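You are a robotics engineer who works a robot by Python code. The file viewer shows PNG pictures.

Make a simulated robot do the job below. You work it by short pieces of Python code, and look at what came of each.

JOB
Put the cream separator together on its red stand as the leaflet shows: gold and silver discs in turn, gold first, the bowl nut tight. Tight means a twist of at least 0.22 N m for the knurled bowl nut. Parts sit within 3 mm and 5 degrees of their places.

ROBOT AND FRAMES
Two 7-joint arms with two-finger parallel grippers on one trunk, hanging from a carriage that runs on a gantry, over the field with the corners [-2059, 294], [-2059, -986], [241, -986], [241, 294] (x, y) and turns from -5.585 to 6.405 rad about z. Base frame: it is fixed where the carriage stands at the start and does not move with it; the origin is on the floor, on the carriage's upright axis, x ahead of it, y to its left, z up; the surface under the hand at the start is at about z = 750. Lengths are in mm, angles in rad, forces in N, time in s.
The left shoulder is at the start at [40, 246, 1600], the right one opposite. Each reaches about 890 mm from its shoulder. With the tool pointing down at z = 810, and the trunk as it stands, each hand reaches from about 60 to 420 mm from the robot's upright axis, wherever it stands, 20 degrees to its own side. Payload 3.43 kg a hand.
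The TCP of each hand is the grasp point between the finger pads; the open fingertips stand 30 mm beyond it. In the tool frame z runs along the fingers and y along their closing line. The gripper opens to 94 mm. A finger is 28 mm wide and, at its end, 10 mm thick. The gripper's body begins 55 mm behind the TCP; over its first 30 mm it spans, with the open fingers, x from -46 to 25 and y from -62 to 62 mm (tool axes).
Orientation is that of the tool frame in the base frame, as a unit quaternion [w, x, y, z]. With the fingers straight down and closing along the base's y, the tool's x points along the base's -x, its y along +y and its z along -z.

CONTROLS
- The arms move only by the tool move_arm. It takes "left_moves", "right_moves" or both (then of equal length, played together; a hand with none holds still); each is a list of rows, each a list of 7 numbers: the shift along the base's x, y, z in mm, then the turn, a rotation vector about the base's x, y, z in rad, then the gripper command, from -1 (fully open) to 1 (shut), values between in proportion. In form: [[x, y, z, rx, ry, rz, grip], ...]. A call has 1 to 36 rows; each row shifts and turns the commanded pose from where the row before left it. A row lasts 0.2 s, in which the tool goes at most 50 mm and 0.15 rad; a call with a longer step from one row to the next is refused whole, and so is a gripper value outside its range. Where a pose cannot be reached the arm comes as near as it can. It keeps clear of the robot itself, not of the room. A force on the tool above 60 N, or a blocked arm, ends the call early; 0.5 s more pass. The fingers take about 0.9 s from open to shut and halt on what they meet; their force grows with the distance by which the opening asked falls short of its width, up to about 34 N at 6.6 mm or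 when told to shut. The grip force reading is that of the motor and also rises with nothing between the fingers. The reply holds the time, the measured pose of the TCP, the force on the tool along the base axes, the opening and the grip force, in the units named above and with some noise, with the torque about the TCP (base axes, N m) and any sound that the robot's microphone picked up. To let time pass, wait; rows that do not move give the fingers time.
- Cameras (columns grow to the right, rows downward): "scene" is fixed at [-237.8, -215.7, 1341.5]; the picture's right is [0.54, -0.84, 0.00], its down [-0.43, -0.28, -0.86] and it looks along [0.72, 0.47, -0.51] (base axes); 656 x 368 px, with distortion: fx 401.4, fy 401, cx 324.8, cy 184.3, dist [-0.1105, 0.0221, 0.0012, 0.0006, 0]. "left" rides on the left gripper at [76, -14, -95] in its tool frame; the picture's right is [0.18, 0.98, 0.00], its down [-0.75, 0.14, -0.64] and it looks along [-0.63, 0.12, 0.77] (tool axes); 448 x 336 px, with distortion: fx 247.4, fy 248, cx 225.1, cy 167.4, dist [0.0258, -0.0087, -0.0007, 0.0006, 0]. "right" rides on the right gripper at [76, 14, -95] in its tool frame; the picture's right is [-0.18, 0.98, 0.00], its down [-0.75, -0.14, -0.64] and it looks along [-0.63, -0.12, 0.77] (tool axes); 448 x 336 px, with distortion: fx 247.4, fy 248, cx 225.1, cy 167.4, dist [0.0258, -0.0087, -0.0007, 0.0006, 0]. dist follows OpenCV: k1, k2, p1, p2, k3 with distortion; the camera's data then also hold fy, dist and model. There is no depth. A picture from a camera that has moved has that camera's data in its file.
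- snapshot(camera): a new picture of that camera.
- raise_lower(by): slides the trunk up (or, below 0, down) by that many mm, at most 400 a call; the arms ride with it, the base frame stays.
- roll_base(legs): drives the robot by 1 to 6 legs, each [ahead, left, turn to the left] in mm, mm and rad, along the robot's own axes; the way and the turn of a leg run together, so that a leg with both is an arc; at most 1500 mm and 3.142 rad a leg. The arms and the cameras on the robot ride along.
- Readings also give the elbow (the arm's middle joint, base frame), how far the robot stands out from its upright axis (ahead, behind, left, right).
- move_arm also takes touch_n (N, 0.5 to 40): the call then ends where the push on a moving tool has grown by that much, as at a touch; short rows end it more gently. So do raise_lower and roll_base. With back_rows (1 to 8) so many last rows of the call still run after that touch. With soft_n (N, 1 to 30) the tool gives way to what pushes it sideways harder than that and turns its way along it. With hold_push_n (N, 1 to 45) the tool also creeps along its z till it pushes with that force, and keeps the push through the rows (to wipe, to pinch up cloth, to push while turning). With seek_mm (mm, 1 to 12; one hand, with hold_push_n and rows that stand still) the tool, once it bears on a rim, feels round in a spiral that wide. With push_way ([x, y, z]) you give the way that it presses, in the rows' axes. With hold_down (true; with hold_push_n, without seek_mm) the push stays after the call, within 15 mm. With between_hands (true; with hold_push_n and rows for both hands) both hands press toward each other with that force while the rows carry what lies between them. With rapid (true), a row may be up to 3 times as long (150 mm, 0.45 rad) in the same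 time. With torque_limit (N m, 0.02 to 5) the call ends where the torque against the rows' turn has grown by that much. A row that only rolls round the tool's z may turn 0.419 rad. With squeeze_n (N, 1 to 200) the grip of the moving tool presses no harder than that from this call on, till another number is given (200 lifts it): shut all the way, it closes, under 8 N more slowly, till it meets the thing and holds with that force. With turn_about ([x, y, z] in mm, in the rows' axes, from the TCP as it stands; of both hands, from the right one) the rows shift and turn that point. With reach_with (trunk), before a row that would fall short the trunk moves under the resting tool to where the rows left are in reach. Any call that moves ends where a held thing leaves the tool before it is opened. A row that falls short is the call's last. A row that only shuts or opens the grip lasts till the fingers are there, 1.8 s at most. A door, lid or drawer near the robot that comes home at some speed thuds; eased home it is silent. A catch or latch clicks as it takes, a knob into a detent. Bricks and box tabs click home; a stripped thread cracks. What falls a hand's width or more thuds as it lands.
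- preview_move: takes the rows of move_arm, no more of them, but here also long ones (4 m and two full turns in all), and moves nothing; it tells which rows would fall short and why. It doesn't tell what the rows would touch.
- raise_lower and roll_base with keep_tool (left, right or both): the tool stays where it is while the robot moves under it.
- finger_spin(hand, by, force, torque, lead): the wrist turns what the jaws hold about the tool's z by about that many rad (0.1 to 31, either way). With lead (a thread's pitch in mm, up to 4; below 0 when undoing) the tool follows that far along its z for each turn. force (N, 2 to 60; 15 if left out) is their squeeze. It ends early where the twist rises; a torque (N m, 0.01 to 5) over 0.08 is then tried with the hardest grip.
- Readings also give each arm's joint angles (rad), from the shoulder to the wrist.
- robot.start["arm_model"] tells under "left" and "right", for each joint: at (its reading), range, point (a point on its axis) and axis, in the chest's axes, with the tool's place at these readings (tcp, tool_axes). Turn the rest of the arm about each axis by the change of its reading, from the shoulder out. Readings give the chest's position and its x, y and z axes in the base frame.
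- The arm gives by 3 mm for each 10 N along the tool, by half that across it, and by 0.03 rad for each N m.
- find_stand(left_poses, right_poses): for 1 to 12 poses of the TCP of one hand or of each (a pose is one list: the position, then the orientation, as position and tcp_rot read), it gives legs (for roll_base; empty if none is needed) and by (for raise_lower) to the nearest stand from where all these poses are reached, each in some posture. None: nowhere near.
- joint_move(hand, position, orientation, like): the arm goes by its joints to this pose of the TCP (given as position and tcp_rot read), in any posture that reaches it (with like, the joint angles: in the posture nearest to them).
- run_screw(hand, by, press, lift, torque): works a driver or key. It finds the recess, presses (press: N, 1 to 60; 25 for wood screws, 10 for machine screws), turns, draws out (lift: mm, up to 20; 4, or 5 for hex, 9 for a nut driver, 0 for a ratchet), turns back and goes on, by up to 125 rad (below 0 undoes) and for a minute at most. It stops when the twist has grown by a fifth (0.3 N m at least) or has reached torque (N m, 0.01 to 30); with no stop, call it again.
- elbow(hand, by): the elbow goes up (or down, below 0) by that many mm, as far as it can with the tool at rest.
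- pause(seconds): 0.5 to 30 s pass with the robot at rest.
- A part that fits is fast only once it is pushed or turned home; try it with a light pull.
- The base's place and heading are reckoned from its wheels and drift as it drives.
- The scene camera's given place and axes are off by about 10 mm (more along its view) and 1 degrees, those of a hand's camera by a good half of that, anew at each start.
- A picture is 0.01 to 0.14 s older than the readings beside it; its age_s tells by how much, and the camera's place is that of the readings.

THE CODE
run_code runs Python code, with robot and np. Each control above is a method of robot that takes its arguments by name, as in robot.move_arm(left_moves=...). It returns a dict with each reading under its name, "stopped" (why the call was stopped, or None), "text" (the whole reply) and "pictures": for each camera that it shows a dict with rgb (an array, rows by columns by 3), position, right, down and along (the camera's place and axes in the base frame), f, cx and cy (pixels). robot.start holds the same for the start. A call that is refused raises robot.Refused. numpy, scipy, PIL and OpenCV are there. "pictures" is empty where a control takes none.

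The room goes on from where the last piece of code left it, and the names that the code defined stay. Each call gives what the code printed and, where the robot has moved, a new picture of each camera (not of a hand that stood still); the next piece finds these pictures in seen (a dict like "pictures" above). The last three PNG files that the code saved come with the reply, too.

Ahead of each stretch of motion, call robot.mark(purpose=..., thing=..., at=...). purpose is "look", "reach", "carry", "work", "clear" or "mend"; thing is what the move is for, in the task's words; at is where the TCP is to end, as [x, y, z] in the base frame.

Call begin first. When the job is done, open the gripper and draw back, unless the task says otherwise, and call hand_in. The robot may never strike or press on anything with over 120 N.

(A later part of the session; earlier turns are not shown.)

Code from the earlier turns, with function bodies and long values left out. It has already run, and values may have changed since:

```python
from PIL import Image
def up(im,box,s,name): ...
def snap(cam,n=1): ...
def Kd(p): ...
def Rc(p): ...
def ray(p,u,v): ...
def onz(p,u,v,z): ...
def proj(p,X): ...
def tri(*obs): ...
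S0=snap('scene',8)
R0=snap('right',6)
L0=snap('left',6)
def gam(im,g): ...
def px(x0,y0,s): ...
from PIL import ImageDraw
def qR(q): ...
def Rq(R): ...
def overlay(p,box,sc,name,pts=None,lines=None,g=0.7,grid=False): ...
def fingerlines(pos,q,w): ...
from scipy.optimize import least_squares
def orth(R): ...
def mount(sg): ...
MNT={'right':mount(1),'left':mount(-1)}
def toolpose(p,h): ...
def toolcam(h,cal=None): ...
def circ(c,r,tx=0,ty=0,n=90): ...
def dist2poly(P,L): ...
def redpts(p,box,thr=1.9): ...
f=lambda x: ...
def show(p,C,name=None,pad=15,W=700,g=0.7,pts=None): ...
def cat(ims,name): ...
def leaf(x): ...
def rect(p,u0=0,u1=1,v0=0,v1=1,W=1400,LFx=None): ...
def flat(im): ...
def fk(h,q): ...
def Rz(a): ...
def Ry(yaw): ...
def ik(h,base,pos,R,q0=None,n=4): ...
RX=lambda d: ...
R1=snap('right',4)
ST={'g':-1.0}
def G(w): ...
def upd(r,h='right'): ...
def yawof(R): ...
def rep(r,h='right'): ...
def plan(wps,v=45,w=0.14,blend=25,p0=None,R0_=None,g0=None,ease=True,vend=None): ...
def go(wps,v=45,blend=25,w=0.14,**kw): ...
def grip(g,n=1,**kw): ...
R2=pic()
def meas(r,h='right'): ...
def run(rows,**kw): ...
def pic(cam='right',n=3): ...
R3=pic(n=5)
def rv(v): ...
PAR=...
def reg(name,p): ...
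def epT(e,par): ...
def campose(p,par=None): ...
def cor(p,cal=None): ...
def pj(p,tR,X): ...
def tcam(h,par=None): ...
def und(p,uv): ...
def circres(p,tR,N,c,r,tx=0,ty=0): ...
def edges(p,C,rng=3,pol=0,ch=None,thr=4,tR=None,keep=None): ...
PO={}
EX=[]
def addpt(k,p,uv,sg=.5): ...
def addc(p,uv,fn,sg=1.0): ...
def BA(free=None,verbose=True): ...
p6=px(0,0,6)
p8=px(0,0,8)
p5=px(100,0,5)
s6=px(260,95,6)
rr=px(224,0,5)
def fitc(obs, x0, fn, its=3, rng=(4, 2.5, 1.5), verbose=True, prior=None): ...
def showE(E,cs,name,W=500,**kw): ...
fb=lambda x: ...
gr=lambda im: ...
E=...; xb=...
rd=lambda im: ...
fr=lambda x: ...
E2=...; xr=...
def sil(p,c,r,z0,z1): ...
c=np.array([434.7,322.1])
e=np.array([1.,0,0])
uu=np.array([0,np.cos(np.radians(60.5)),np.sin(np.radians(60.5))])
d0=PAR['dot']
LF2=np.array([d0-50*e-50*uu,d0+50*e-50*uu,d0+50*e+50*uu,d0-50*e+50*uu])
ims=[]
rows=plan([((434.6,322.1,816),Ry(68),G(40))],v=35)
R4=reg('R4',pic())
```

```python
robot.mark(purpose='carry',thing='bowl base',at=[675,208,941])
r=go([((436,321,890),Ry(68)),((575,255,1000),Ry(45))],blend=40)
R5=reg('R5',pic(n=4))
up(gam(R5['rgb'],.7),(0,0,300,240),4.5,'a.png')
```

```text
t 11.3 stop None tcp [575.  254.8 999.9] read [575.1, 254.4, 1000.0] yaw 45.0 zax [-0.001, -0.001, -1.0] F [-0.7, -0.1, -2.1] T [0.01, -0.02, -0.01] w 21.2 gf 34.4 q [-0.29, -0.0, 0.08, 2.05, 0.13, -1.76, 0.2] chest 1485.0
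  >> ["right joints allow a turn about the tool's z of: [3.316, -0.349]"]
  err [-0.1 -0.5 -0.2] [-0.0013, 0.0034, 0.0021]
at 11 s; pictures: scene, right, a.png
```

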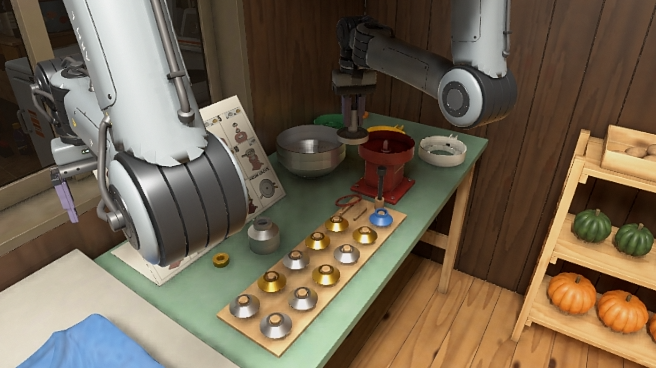

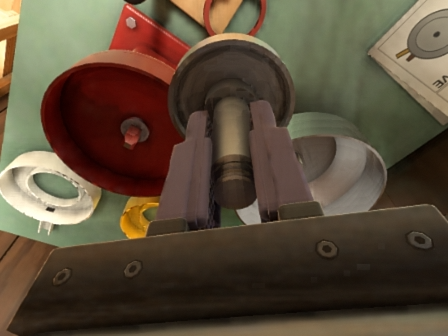

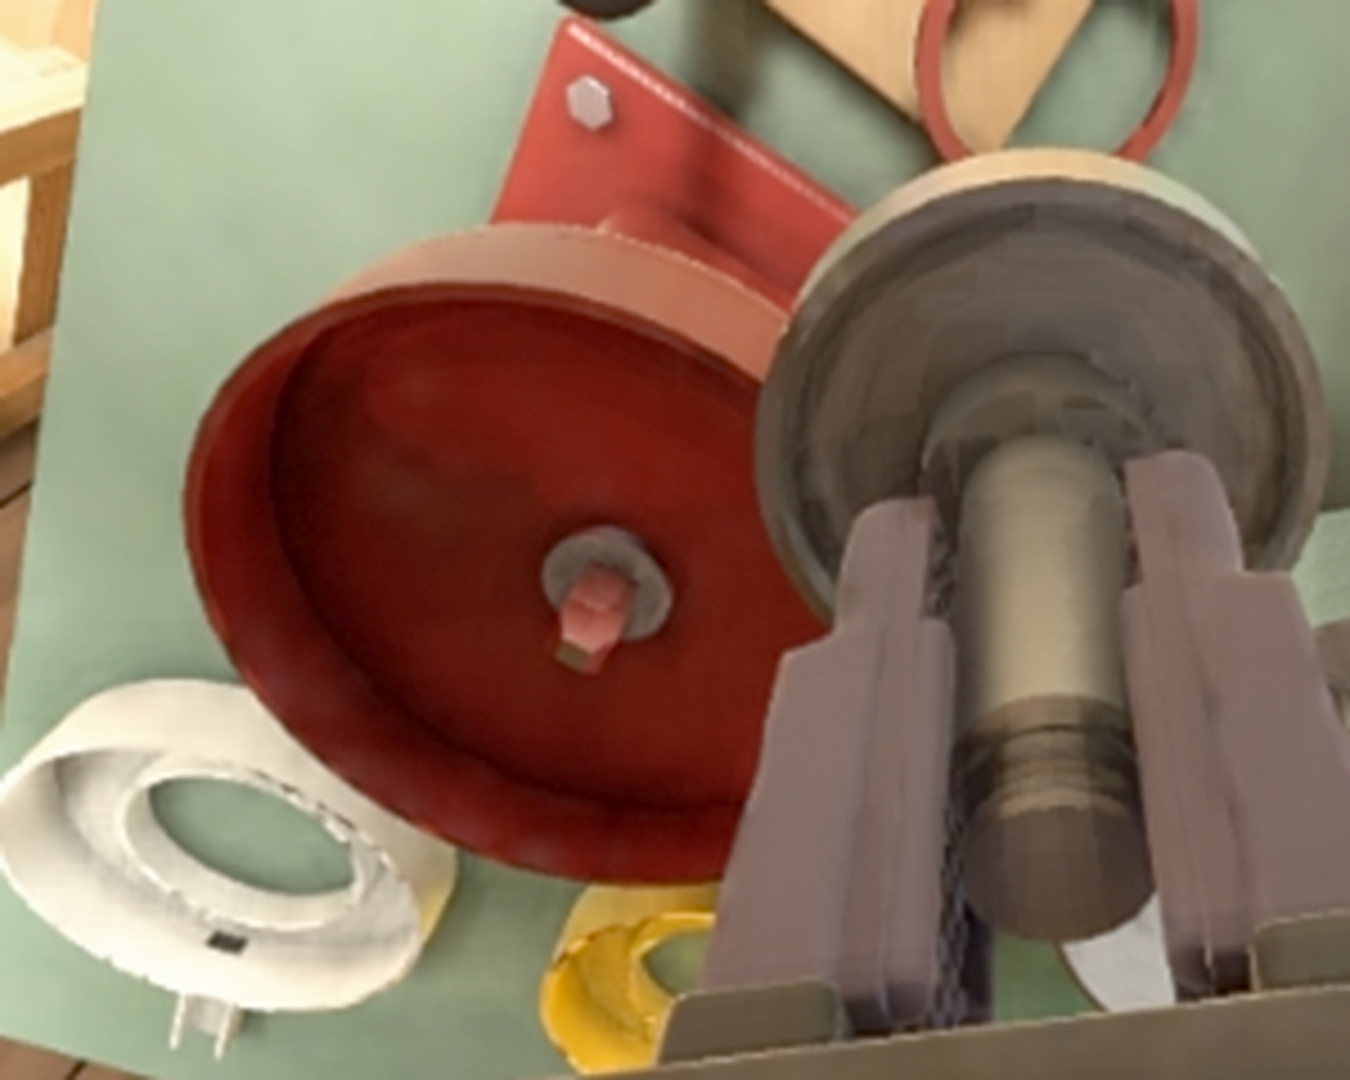

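```python
R5b=snap('right',16)
def crop(im,box,sc,g=.7): 
    i=Image.fromarray(gam(im,g)).crop(box); return i.resize((int(i.width*sc),int(i.height*sc)),Image.BICUBIC)
cat([crop(R5b['rgb'],(112,110,156,156),16,.6),crop(R0['rgb'],(305,158,335,184),24,.6)],'a.png')
cat([Image.fromarray(gam(rect(R1,.0,.45,.58,.92,W=900),.7)),crop(S0['rgb'],(376,134,396,158),24,.6)],'b.png')
```

```text
at 11 s; pictures: a.png, b.png
```

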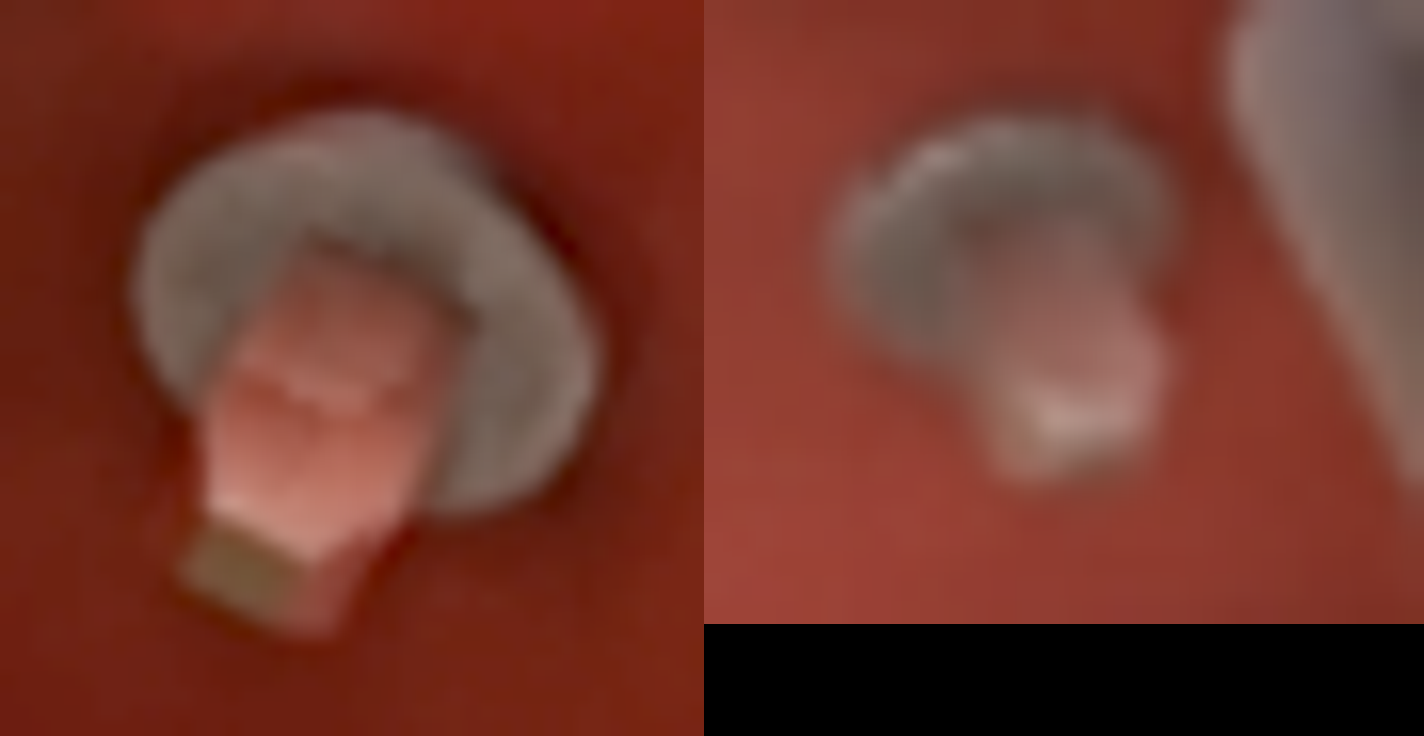

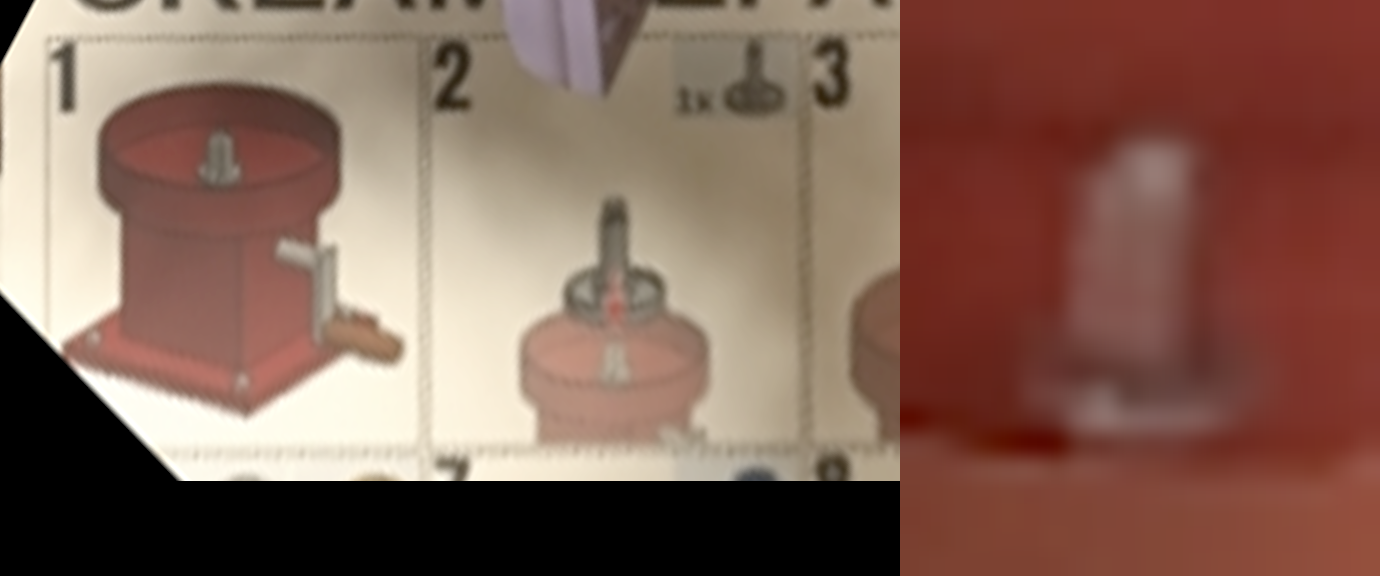

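```python
p45=px(0,0,4.5)
crop(R5['rgb'],(350,0,448,110),9).save('c.png')
addpt('screw2',R5,p45(590,102));addpt('screw2',R0,rr(283,619));addpt('screw2',S0,s6(795,618),.7)
addpt('shaft',R5,px(112,110,16)(240,572))
addpt('frame',R4,p5(708,1063))
print(proj(cor(R5),[PAR['dot'],PAR['leafcorner'],PAR['frame'],PAR['shaft'],PAR['screw']]))
print(onz(cor(R5),*px(112,110,16)(365,320),874),tri((cor(R5),*px(112,110,16)(240,572)),(cor(R0),*px(305,158,24)(371,462)),(cor(S0),*px(376,134,24)(250,150))))
B=[circ([675,208,897],74),circ([675,208,897],71),circ([675,208,874],15),circ([675,208,862],74)]
cat([show(p,B,W=600) for p in(R5,R0,S0)],'a.png')
```

```text
[[437.9  32.8]
 [368.3  51. ]
 [378.2  48.4]
 [127.3 139. ]
 [213.3  77.8]]
[678.5 210.1 874. ] (array([682.5, 210.5, 895.6]), [0.7, 1.1, 1.4])
at 11 s; pictures: c.png, a.png
```

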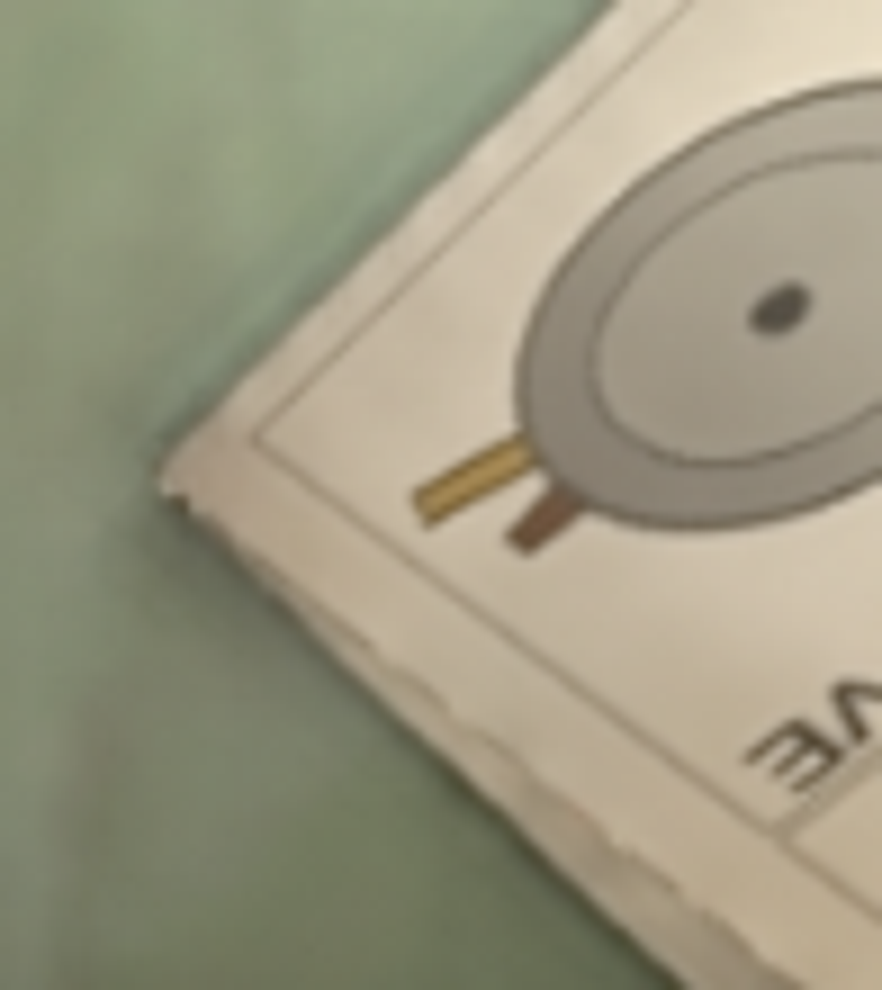

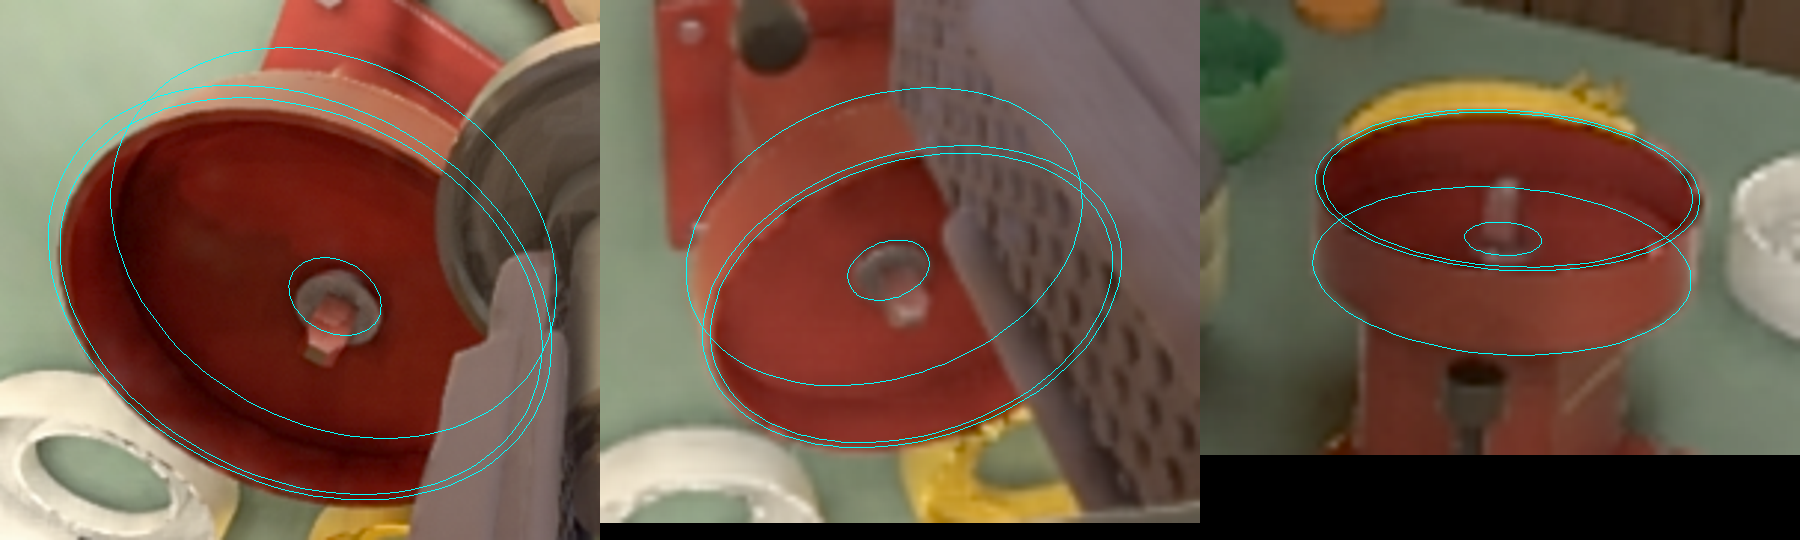

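```python
p9=px(350,0,9)
addpt('dot',R5,p9(780,309),.3);addpt('frame',R5,p9(252,438),.4);addpt('leafcorner',R5,p9(156,482),.7)
PO['shaft']=[(R5,np.array(px(112,110,16)(240,572)),.4),(R0,np.array(px(305,158,24)(371,462)),.6),(S0,np.array(px(376,134,24)(250,150)),.6)]
# hand-picked rim points, refined along the normal
PAR['stand']=np.array([682,210,894,74.5,870,14.5])  # x y zrim rrim zcollar rcollar
fs=lambda x:[((x[0],x[1],x[2]),x[3]),((x[0],x[1],x[4]),x[5])]
k5=lambda i,uv:uv[0]<160
xs,E=fitc([(R5,0,dict(keep=k5)),(R0,0,dict(keep=lambda i,uv:uv[0]<320)),(S0,0,{}),(R5,1,dict(pol=1,ch=rd,keep=lambda i,uv:not(uv[0]<139 and uv[1]>134))),(R0,1,dict(pol=1,ch=rd,keep=lambda i,uv:uv[1]<171))],PAR['stand'],fs,rng=(4,2.5,1.5))
showE(E,fs(xs),'a.png',W=620,pad=6)
```

```text
[682.666, 210.713, 892.645, 75.138, 868.308, 15.032] n [45, 36, 70, 57, 49] mad 0.24
at 11 s; pictures: a.png
```

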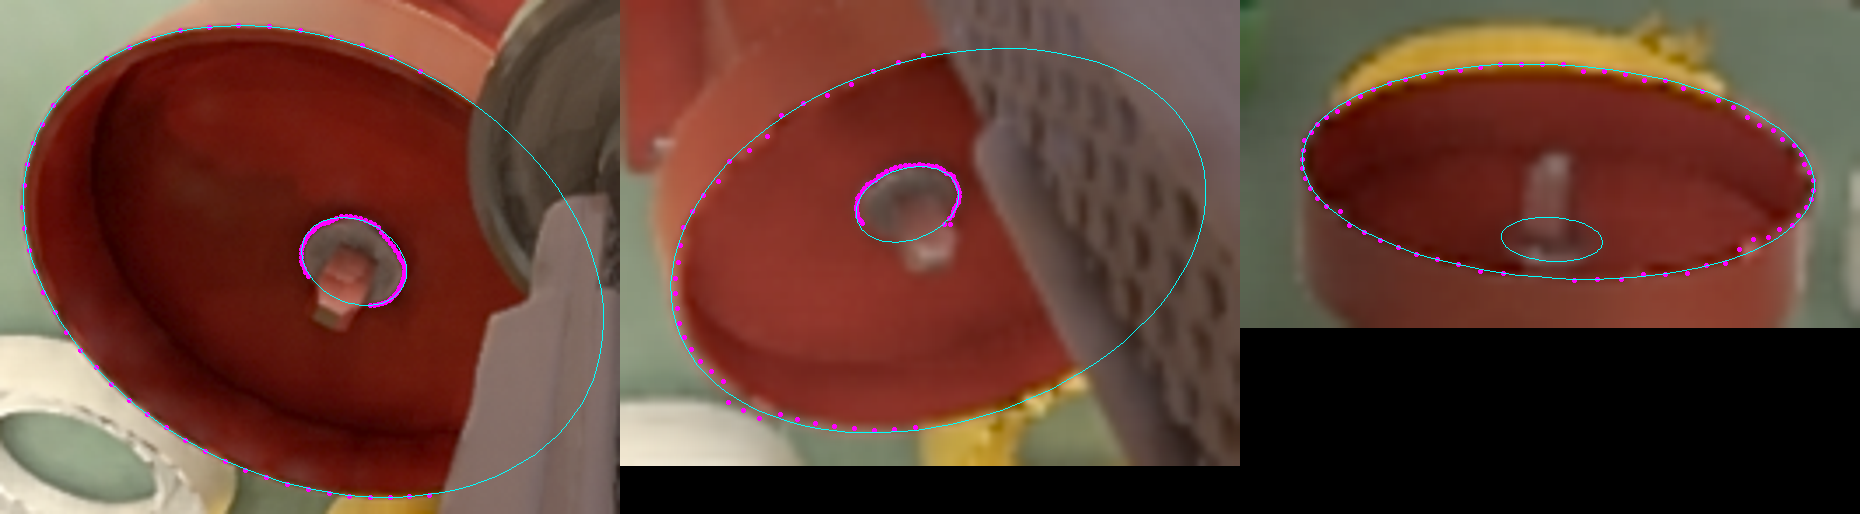

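```python
PAR['stand']=xs.copy()
def standc(i): 
    return lambda P:(lambda c:(np.array(c[0]),c[1]))(fs(P['stand'])[i])
for p,i,uv,N,tR in E: addc(p,uv,standc(i),1.5 if i==0 else 2.5)
EX.append(lambda P:(P['shaft'][:2]-P['stand'][:2])/.3)
fb1=lambda x:[(x[:3],x[3])]
xb,Eb=fitc([(R3,0,dict(pol=-1,ch=gr,thr=1.5)),(R4,0,dict(pol=-1,ch=gr,thr=1.5,keep=lambda i,uv:uv[1]<125))],[434.7,322.1,762,40.4],fb1,rng=(2.5,2,1.5))
PAR['bb']=xb.copy()
for p,i,uv,N,tR in Eb: addc(p,uv,lambda P:(P['bb'][:3],P['bb'][3]),1.5)
BA()
def toolpic(p):
    q=dict(p); M,t=MNT['right']; q['position']=t; q['right'],q['down'],q['along']=M.T; q['Rn']=M; q['name']='tool'; q['ep']=-1; return q
for p in(R4,R5):
    T_=toolpic(p)
    x,Et=fitc([(T_,0,dict(keep=lambda i,uv:uv[1]<125))],[0,0,53.7],lambda x:[(x,PAR['bb'][3])],rng=(2.5,2,1.5))
c=x[:2]
show(T_,[circ(x,PAR['bb'][3]),circ([*c,-6],11),circ([*c,50],11),circ([*c,-18],9.5)]+sil(T_,c,11,-6,50),'a.png',W=900,pts=Et[0][2])
```

```text
[435.035, 322.428, 760.784, 40.568] n [65, 43] mad 0.18
rms 0.32 max 1.7
scene [-0.27, -1.09, -0.01] [ -2.3 -16.3  11.9] sd [0.18, 0.21, 0.15] [2.8 2.6 2.3]
right [-0.41, 0.32, 0.08] [-4.5  0.1  5. ] sd [0.18, 0.12, 0.11] [0.3 0.6 1.1]
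left [0.18, -0.0, 0.39] [ 0.3  1.5 -0.1] sd [0.2, 0.18, 0.12] [0.4 0.6 1.2]
ep0 [-1.049, -0.762, 0.002] [1.67, 1.38, 0.0]
fing [13.651, 47.202, 29.872] [0.2, 0.36, 0.66]
scr [24.701, 21.203, -63.168, 25.191, 38.351, -63.542] [0.96, 0.46, 1.03, 0.97, 0.81, 1.04]
poseR0 [-0.02, -0.05, 0.01] [ 0.2  0.1 -0.1] sd [0.1, 0.1, 0.11] [0.6 0.6 0.6]
poseL0 [-0.01, -0.01, -0.06] [-0.1 -0.1  0.2] sd [0.1, 0.1, 0.12] [0.6 0.6 0.6]
poseR1 [-0.04, -0.07, -0.02] [ 0.1 -0.1  0.1] sd [0.09, 0.08, 0.1] [0.6 0.6 0.6]
poseR2 [-0.06, 0.07, -0.02] [-0.2 -0.2 -0.1] sd [0.1, 0.09, 0.1] [0.6 0.6 0.6]
poseR3 [0.07, -0.02, -0.08] [ 0.4  0.3 -0.1] sd [0.1, 0.1, 0.11] [0.5 0.5 0.5]
goldA [434.4 211.2 785.8] [1.3 1.2 1.6] [('S0', [0.1, -0.1]), ('R0', [0.3, 0.1]), ('L0', [-0.2, -0.3])]
plug [564.9 164.4 875.3] [2.3 1.2 2.6] [('S0', [-0.4, 0.8]), ('R0', [0.3, 0.3]), ('L0', [-0.4, 0.2])]
shaft [682.1 210.5 896.3] [1.7 0.9 2. ] [('R5', [0.1, -0.1]), ('R0', [0.9, -0.1]), ('S0', [0.3, -0.2])]
goldB [432.4 132.7 786.2] [1.6 1.3 1.8] [('S0', [0.3, 0.4]), ('R0', [0.3, 0.0])]
blue [509.7 131.2 790.7] [2.1 1.5 2.8] [('S0', [-0.6, 0.0]), ('R0', [-0.3, 0.2])]
hood [298.9 322.9 813.9] [1.3 1.7 2.3] [('S0', [-0.0, 0.0]), ('L0', [-0.0, 0.0])]
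g3 [356.3 212.3 785.6] [1.5 1.4 1.8] [('S0', [-0.0, -0.2]), ('L0', [-0.0, -0.1])]
s1 [355.6 134.1 785.8] [1.7 1.4 1.8] [('S0', [0.0, -0.0]), ('L0', [0.0, -0.0])]
s2 [278.5 213.7 785.6] [1.3 1.7 1.8] [('S0', [0.0, -0.1]), ('L0', [-0.0, -0.1])]
g4 [277.  135.7 786. ] [1.6 1.7 1.8] [('S0', [0.1, 0.1]), ('L0', [0.1, -0.0])]
boardcorner [579.8  92.  756.1] [2.6 1.4 3.3] [('S0', [0.1, -0.0]), ('R0', [0.1, -0.1])]
leafcorner [490.7 414.2 752.9] [1.  1.2 1.6] [('S0', [0.1, -0.0]), ('R0', [-0.5, -0.0]), ('L0', [0.1, -0.1]), ('R1', [0.1, -0.1]), ('R2', [0.3, 0.2]), ('R3', [-0.4, 0.8]), ('R5', [0.1, -1.0])]
dot [441.1 435.3 793.2] [0.8 1.1 1.4] [('R1', [-0.1, 0.1]), ('R2', [0.1, -0.0]), ('R3', [-0.1, -0.1]), ('L0', [0.1, 0.1]), ('S0', [-0.1, 0.0]), ('R5', [0.1, -0.1])]
frame [481.5 417.4 759.5] [0.9 1.2 1.5] [('R1', [0.5, -0.6]), ('R2', [-0.4, -0.4]), ('R3', [-0.1, 0.1]), ('R4', [0.5, 0.0]), ('R5', [-0.1, 0.4])]
screw [626.6 267.2 762.4] [2.4 1.  2.7] [('R1', [-0.4, 0.1]), ('R3', [0.2, -0.2]), ('L0', [0.0, 0.2]), ('S0', [0.0, -0.1])]
tankhole [661.9 450.8 784.3] [2.5 1.6 2.6] [('R1', [-0.0, 0.1]), ('R2', [-0.0, 0.0]), ('R0', [-0.1, -0.1])]
x1 [400.2 459.1 837. ] [4.2 2.3 8.6] [('R1', [0.0, 0.0]), ('R2', [-0.0, -0.0])]
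x2 [320.  458.7 841.2] [ 3.   2.9 11. ] [('R1', [-0.0, -0.0]), ('R2', [0.0, 0.0])]
x3 [397.9 415.9 767.7] [ 5.5  1.8 13.7] [('R1', [0.1, 0.1]), ('R2', [-0.1, -0.1])]
float [1129.3  533.4  762.4] [17.4  5.6  9.2] [('R1', [-0.2, 0.2]), ('S0', [-0.2, 0.4])]
poseR4 [0.01, -0.0, 0.04] [-0.  -0.   0.1] sd [0.11, 0.11, 0.11] [0.5 0.5 0.5]
poseR5 [0.01, 0.07, 0.03] [-0.2 -0.   0. ] sd [0.09, 0.1, 0.11] [0.5 0.5 0.5]
stand [682.027, 210.559, 892.93, 74.812, 868.731, 14.841] [1.64, 0.94, 1.92, 0.62, 2.26, 0.38]
bb [434.892, 322.071, 761.719, 40.389] [0.88, 1.37, 3.42, 0.7]
screw2 [626.4 154.5 761.2] [1.5 1.1 3. ] [('R5', [0.0, 0.0]), ('R0', [-0.1, -0.2]), ('S0', [0.2, -0.2])]
[('R5', 45, 0.16), ('R0', 36, 0.51), ('S0', 70, 0.26), ('R5', 57, 0.45), ('R0', 49, 0.19), ('R3', 65, 0.25), ('R4', 43, 0.22)]
[-0.377, -0.295, 54.627] n [43] mad 0.09
[-0.558, -0.318, 54.603] n [42] mad 0.10
at 11 s; pictures: a.png
```

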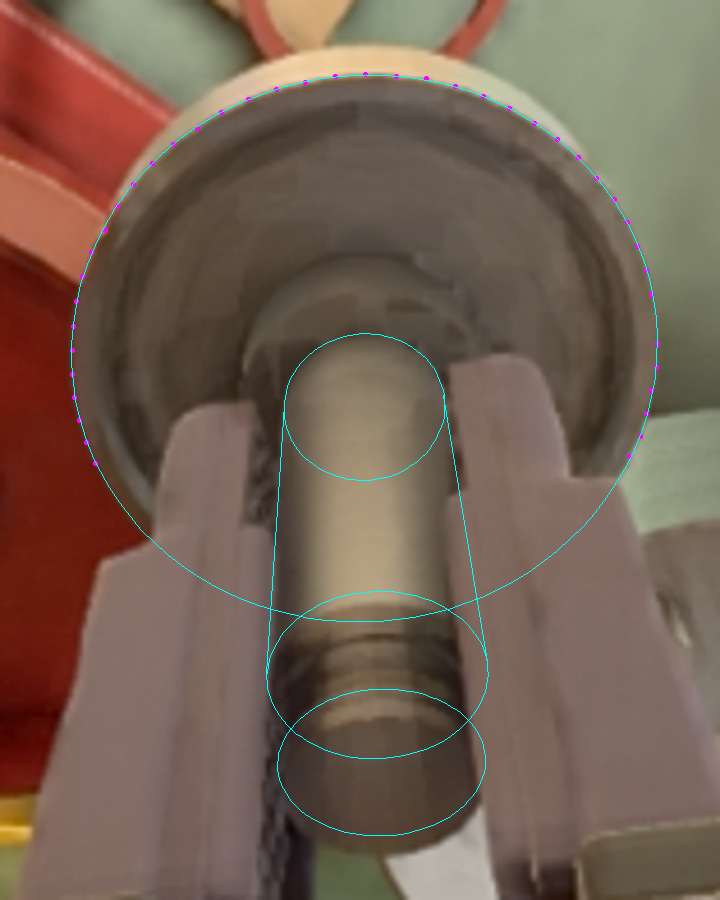

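```python
robot.mark(purpose='carry',thing='bowl base',at=[682,210.5,935])
r=go([((672,214,995),Ry(66)),((682,210.2,972),Ry(68))],blend=20)
R6=reg('R6',pic(n=4))
x6,E=fitc([(R6,0,dict(keep=lambda i,uv:uv[1]<200 and not(160<uv[0]<320 and uv[1]>100)))],PAR['stand'][:3],lambda x:[(x,PAR['stand'][3])],rng=(3,2,1.5))
showE(E,[(x6,PAR['stand'][3])],'a.png',W=900)
```

```text
t 12.4 stop None tcp [632.3 230.9 996.4] read [632.4, 230.7, 996.6] yaw 57.5 zax [0.002, -0.004, -1.0] F [-0.6, -0.4, -2.0] T [0.02, -0.03, 0.0] w 21.2 gf 34.4 q [-0.24, -0.08, 0.33, 2.02, -0.02, -1.77, -0.13] chest 1483.8
  >> ["right hand out of reach, approached as far as the arm can: row 3 (row 3: the arm would meet the robot's body; short by 20.0 mm and 0.07 rad)", "right joints allow a turn about the tool's z of: [3.84, 0.0]"]
  err [-49.7  20.7  24.4] [-0.0039, -0.0022, -0.1841]
[680.952, 210.352, 892.285] n [35] mad 0.09
at 12 s; pictures: scene, right, a.png
```

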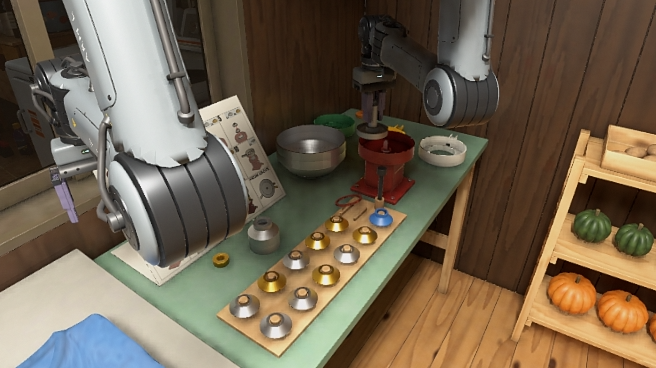

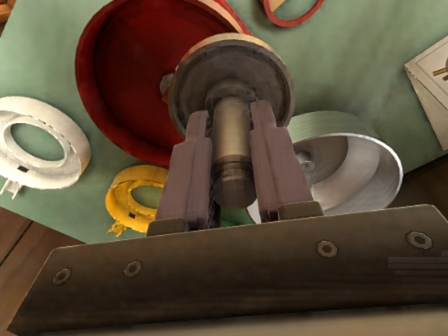

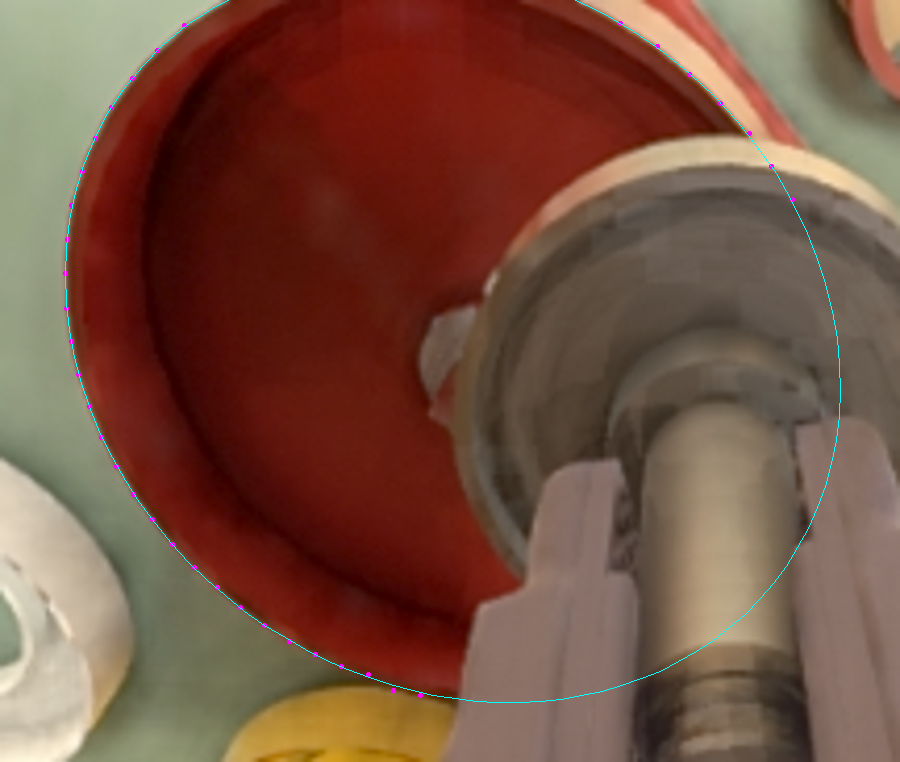

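```python
def prev(rows):
    t=robot.preview_move(right_moves=rows)['text']; print(t); return t.strip().startswith('every row is in reach')
for p,i,uv,N,tR in E: addc(p,uv,standc(0),1.5)
BA(verbose=False); print(PAR['stand'],PAR['right'])
for y in(68,-22):
    prev(plan([((681.5,210.3,972),Ry(y)),((681.5,210.3,932),Ry(y))],blend=0))
```

```text
[681.  210.4 893.6  74.5 869.5  14.8] [-0.   0.   0.  -4.4  0.1  5. ]
every row is in reach
every row is in reach
at 12 s; pictures: scene
```

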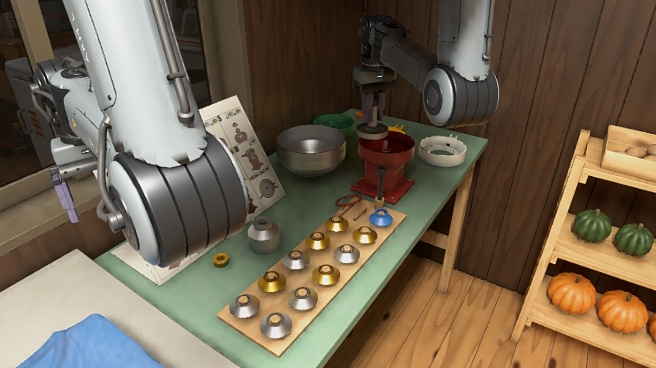

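```python
r=go([((681.2,210.3,972),Ry(68))],v=30)
R7=reg('R7',pic(n=4))
x7,E=fitc([(R7,0,dict(keep=lambda i,uv:uv[1]<200 and not(160<uv[0]<320 and uv[1]>100)))],PAR['stand'][:3],lambda x:[(x,PAR['stand'][3])],rng=(3,2,1.5))
showE(E,[(x7,PAR['stand'][3])],'a.png',W=900)
x,Et=fitc([(toolpic(R7),0,dict(keep=lambda i,uv:uv[1]<125))],[0,0,54.6],lambda x:[(x,PAR['bb'][3])],rng=(2.5,2,1.5))
print(ST['p']+ST['R']@x)
```

```text
t 13.7 stop None tcp [680.9 210.3 971.9] read [679.9, 209.9, 972.3] yaw 68.1 zax [-0.0, 0.001, -1.0] F [-0.7, 0.1, -2.0] T [0.01, -0.02, 0.01] w 21.2 gf 34.0 q [-0.17, -0.11, 0.52, 1.9, -0.1, -1.7, -0.43] chest 1483.8
  >> ["right joints allow a turn about the tool's z of: [4.363, -2.618]"]
  err [-0.9  0.  -0.3] [0.002, 0.0009, 0.0045]
[680.989, 210.114, 893.774] n [30] mad 0.09
[-0.388, -0.297, 53.99] n [42] mad 0.09
[681.3 210.6 917.9]
at 14 s; pictures: scene, right, a.png
```

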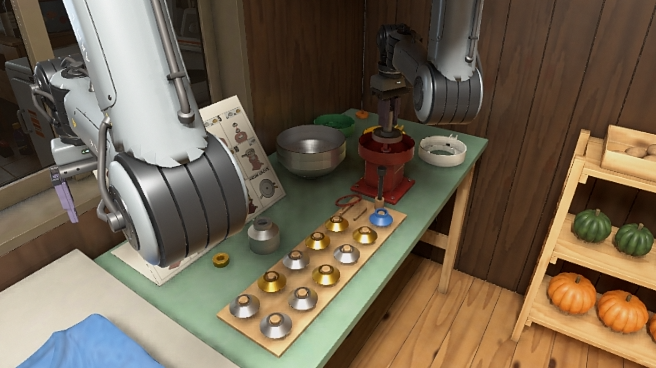

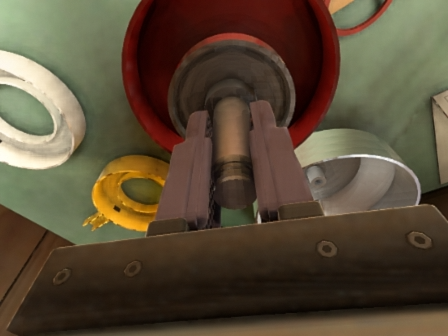

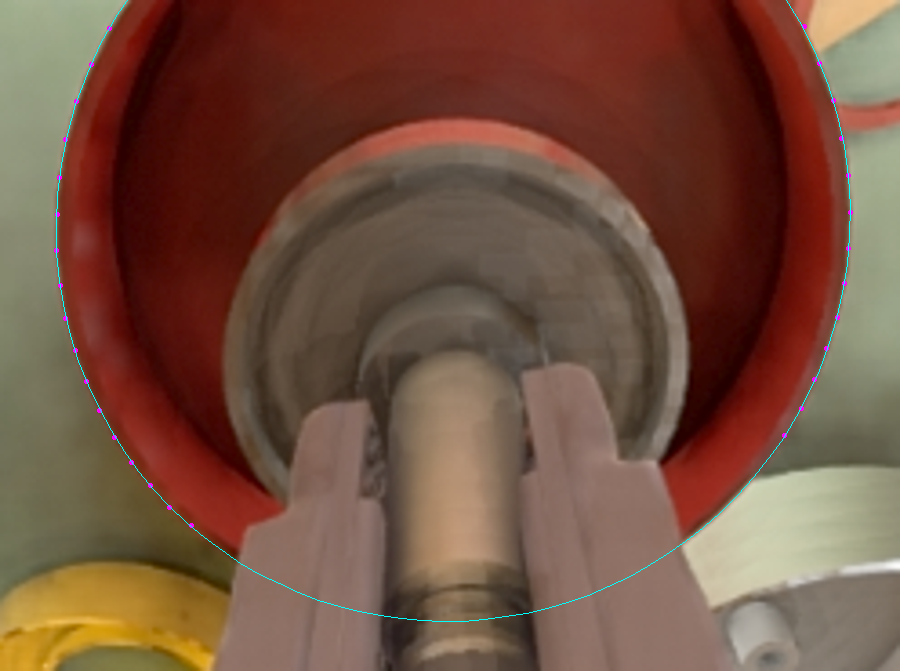

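```python
for p,i,uv,N,tR in E: addc(p,uv,standc(0),1.5)
r=run(plan([((680.7,210.0,930),Ry(68))],v=5,ease=False),touch_n=6)
```

```text
t 16.0 stop stopped in row 9 (right hand): the force on the tool changed by as much as was asked; the commanded pose now lies on the row's line, as far along as the tool got tcp [681.2 209.6 937.2] read [681.6, 209.0, 937.3] yaw 68.2 zax [-0.0, 0.002, -1.0] F [-0.2, 0.1, -2.8] T [-0.01, 0.0, -0.03] w 21.2 gf 33.7 q [-0.17, -0.1, 0.51, 1.8, -0.1, -1.6, -0.43] chest 1483.7
  >> ["right joints allow a turn about the tool's z of: [4.538, -3.491]", "stopped in row 9 (right hand): the force on the tool changed by as much as was asked; the commanded pose now lies on the row's line, as far along as the tool got"]
  err [ 0.5 -0.4  7.2] [0.0019, 0.0002, 0.0038]
at 16 s; pictures: scene, right
```

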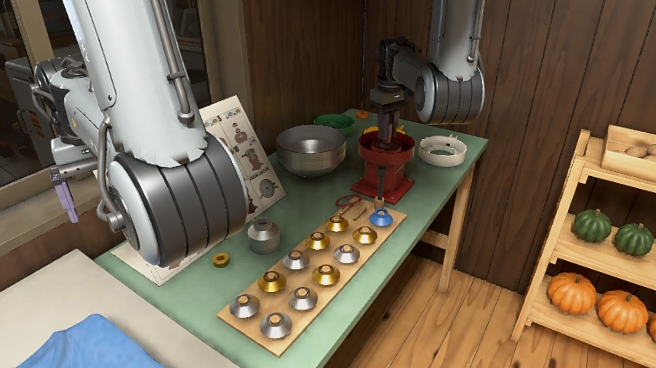

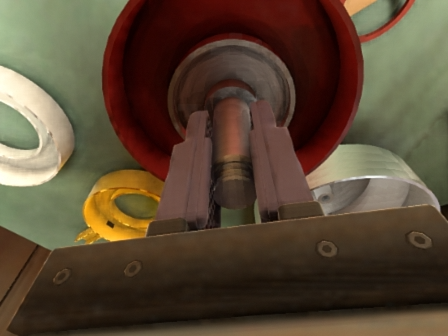

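```python
R8=reg('R8',pic(n=3))
def ringmodel(x):
    n=rv([x[5],x[6],0])[:,2]; c=np.array(x[:3]); return [(c,x[3],x[5],x[6]),(c,x[4],x[5],x[6]),(c-n*x[7],x[3],x[5],x[6]),(c-n*x[7],x[4],x[5],x[6])]
def ringfit(ps,x0,its=3):
    x=np.array(x0,float)
    for it in range(its):
        E=[]
        for p in ps:
            tR=campose(p); cs=ringmodel(x); n=rv([x[5],x[6],0])[:,2]
            for i in range(4):
                C=circ(*cs[i],n=73); rad=C-cs[i][0]; face=((tR[0]-C)*rad).sum(1)>0
                want={0:~face,2:face,1:face,3:~face}[i]
                uv=edges(p,C,rng=[2.5,2,1.5][it],pol=-1 if i in(0,2) else 1,ch=lambda im:im[...,0]-1.35*im[...,1],keep=lambda j,uv:want[j] and not hid(p,uv))
                if len(uv): E.append((p,i,uv,und(p,uv),tR))
        f=lambda y:np.concatenate([circres(p,tR,N,*ringmodel(y)[i]) for p,i,uv,N,tR in E])
        so=least_squares(f,x,loss='cauchy',f_scale=.4); x=so.x
    print(np.round(x,3).tolist(),np.median(np.abs(so.fun))); return x,E
hid=lambda p,uv:False
xr,E=ringfit([R3,R4,R5,R6,R7,R1],[551,248.8,762.5,36,30,-.322,.033,3])
showE(E,ringmodel(xr)[:2],'a.png',W=320,pad=4)
up(gam(R4['rgb'],.7),(0,0,150,190),6,'b.png')
```

```text
[550.417, 248.771, 763.817, 36.229, 30.579, -0.346, 0.056, 3.96] 0.1956905563764872
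at 16 s; pictures: a.png, b.png
```

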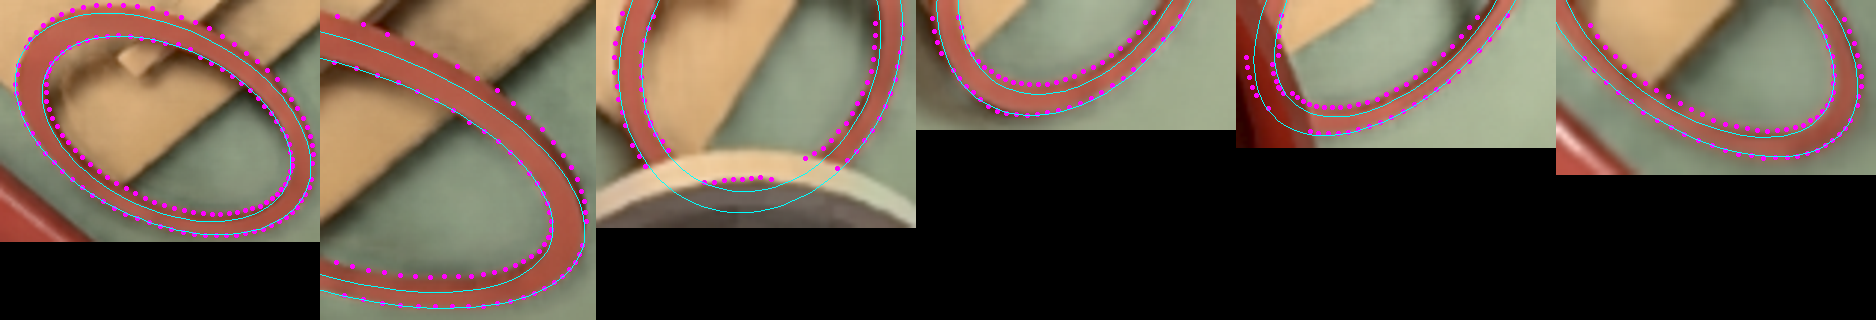

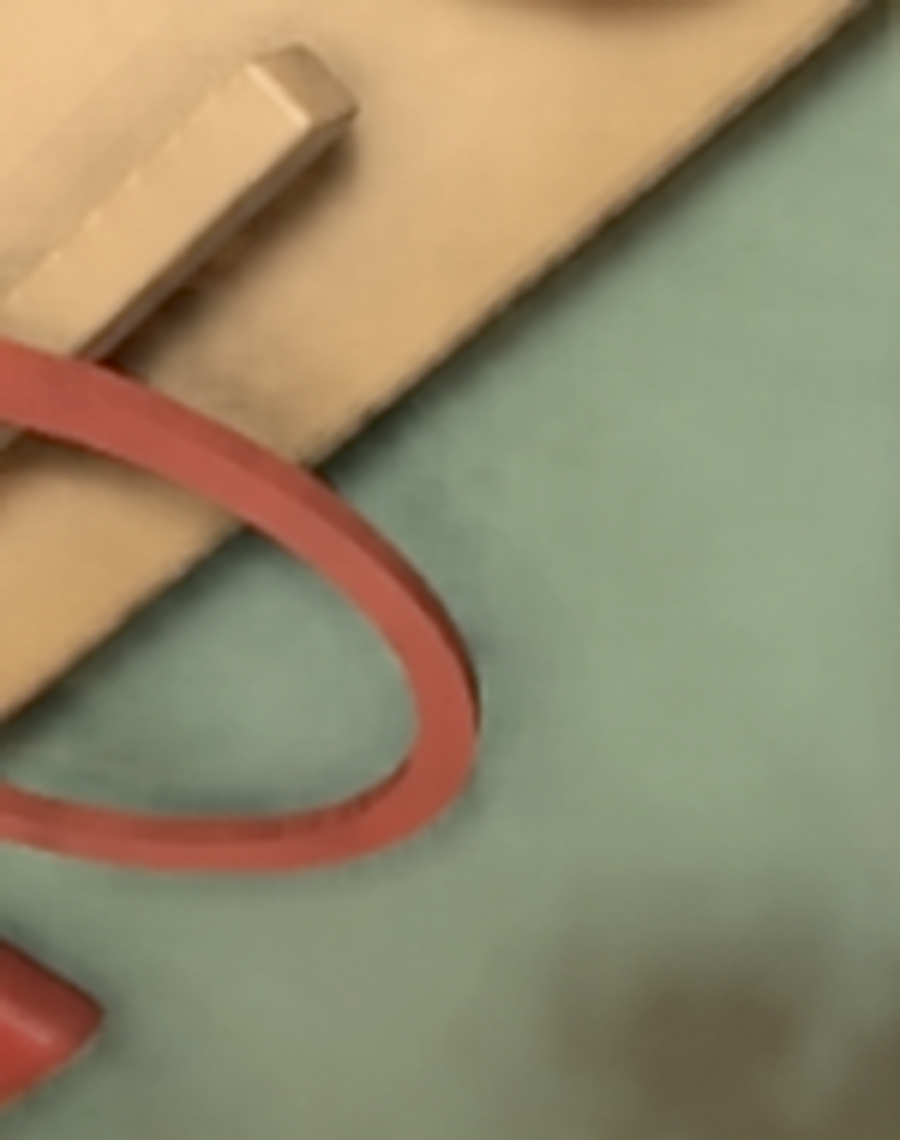

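```python
for z in(762,764,766,768): print(z,onz(cor(R4),*p6(307,126),z),onz(cor(R4),*p6(250,63),z),onz(cor(R3),*p8(467,372),z),onz(cor(R3),*p8(413,318),z),onz(cor(R3),*p8(866,0),z),onz(cor(R4),*p6(75,355),z))
print('railfoot',onz(cor(R4),*p6(357,112),756))
for z in(754,756,758): print('edge',z,onz(cor(R4),*p6(600,228),z),onz(cor(R3),*p8(425,660),z),onz(cor(R5),*p45(1050,72),z))
Rt=rv([-.335,.05,0]); n=Rt[:,2]; cbot=np.array([550.4,248.8,763.8])-4*n
for yaw in(90,80,70):
    Rg=Rt@Ry(yaw); tcp=cbot+29.5*n
    print(yaw,tcp,[ (tcp+Rg@np.array([a,b,30])).round(1).tolist() for b in(36,51,-41,-51) for a in(14,-14)])
    print('  body',[(tcp+Rg@np.array([a,-62,c])).round(0).tolist() for a in(25,-46) for c in(-55,-85)],'cam',tcp+Rg@MNT['right'][1])
Rg=Rt@Ry(82); tcp=cbot+29.5*n
rows=[[0,0,-1,0,0,0,G(45)],[0,0,0,0,0,0,G(45)],[0,0,0,0,0,0,G(45)]]+plan([((681,210,1010),Ry(60),G(45)),((620,245,1005),Ry(55),G(70)),((555,285,915),Rt@Ry(65),G(84)),(tcp+55*n,Rg,G(84))],g0=G(45),p0=ST['p']-[0,0,1],blend=30)
prev(rows)
```

```text
762 [486.3 232.2 762. ] [486.1 227.  762. ] [545.7 232.7 762. ] [545.6 226.7 762. ] [485.4 233.2 762. ] [521.2 231.9 762. ]
764 [485.1 232.5 764. ] [484.9 227.4 764. ] [544.3 232.9 764. ] [544.3 227.  764. ] [484.6 233.4 764. ] [519.5 232.2 764. ]
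766 [483.9 232.8 766. ] [483.7 227.8 766. ] [543.  233.1 766. ] [543.  227.2 766. ] [483.9 233.6 766. ] [517.8 232.6 766. ]
768 [482.7 233.2 768. ] [482.5 228.3 768. ] [541.7 233.3 768. ] [541.7 227.5 768. ] [483.1 233.9 768. ] [516.1 232.9 768. ]
railfoot [485.3 232.8 756. ]
edge 754 [475.9 249.9 754. ] [583.5 248.  754. ] [554.1 248.8 754. ]
edge 756 [474.9 250.  756. ] [581.9 248.  756. ] [553.9 248.6 756. ]
edge 758 [473.9 250.1 758. ] [580.3 248.1 758. ] [553.7 248.3 758. ]
90 [551.7 257.2 787.9] [[514.3, 234.4, 765.9], [514.1, 260.8, 756.7], [499.4, 234.5, 766.7], [499.1, 261.0, 757.5], [591.2, 233.8, 762.1], [591.0, 260.2, 752.9], [601.2, 233.7, 761.7], [601.0, 260.1, 752.5]]
  body [[616.0, 251.0, 845.0], [618.0, 261.0, 873.0], [616.0, 318.0, 822.0], [617.0, 328.0, 850.0]] cam [543.  216.7 903.1]
80 [551.7 257.2 787.9] [[512.4, 240.5, 763.9], [517.0, 266.5, 754.6], [497.6, 243.1, 763.8], [502.3, 269.1, 754.5], [588.3, 227.3, 764.6], [592.9, 253.3, 755.3], [598.1, 225.5, 764.7], [602.7, 251.5, 755.4]]
  body [[611.0, 241.0, 849.0], [613.0, 251.0, 877.0], [623.0, 307.0, 825.0], [624.0, 317.0, 853.0]] cam [530.  220.2 902.6]
70 [551.7 257.2 787.9] [[511.6, 246.8, 761.7], [521.0, 271.6, 752.6], [497.5, 251.8, 760.7], [506.8, 276.6, 751.6], [584.1, 221.4, 766.8], [593.4, 246.1, 757.7], [593.5, 218.1, 767.5], [602.9, 242.8, 758.4]]
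  body [[604.0, 233.0, 852.0], [606.0, 242.0, 880.0], [628.0, 295.0, 829.0], [630.0, 305.0, 857.0]] cam [517.8 225.8 901.3]
right hand would fall short: row 6, 7, 8, 9, 10 (row 6: the arm would meet the robot's body; short by 29.0 mm and 0.052 rad; another posture of the arm reaches the last pose; with reach_with the robot looks for a place from which the rows are in reach)
at 16 s; pictures: scene
```

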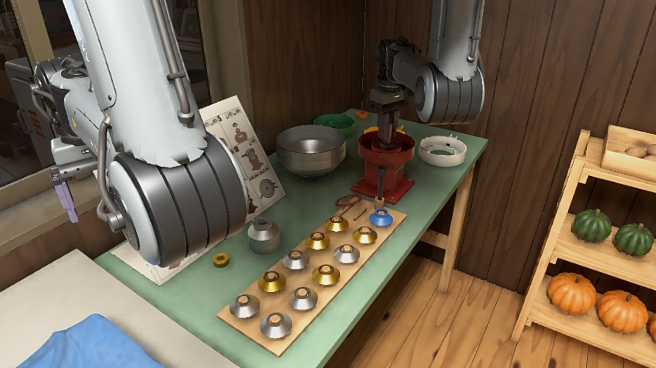

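```python
Rg=Rt@Ry(85); tcp=cbot+29.5*n
op=[[0,0,-1,0,0,0,G(84)],[0,0,0,0,0,0,G(84)],[0,0,0,0,0,0,G(84)]]
for mid,frac in(((585,293,935),0.0),):
  for ph in(55,40):
    rows=op+plan([((670,255,942),Ry(68)),(mid,Ry(66)),((556,292,885),rv([-.1,.02,0])@Ry(72)),(tcp+ph*n,Rg)],g0=G(84),p0=ST['p']-[0,0,1],blend=30)
    prev(rows+plan([(tcp,Rg)],p0=tcp+ph*n,R0_=Rg,g0=G(84)))
```

```text
every row is in reach
every row is in reach
at 16 s; pictures: scene
```

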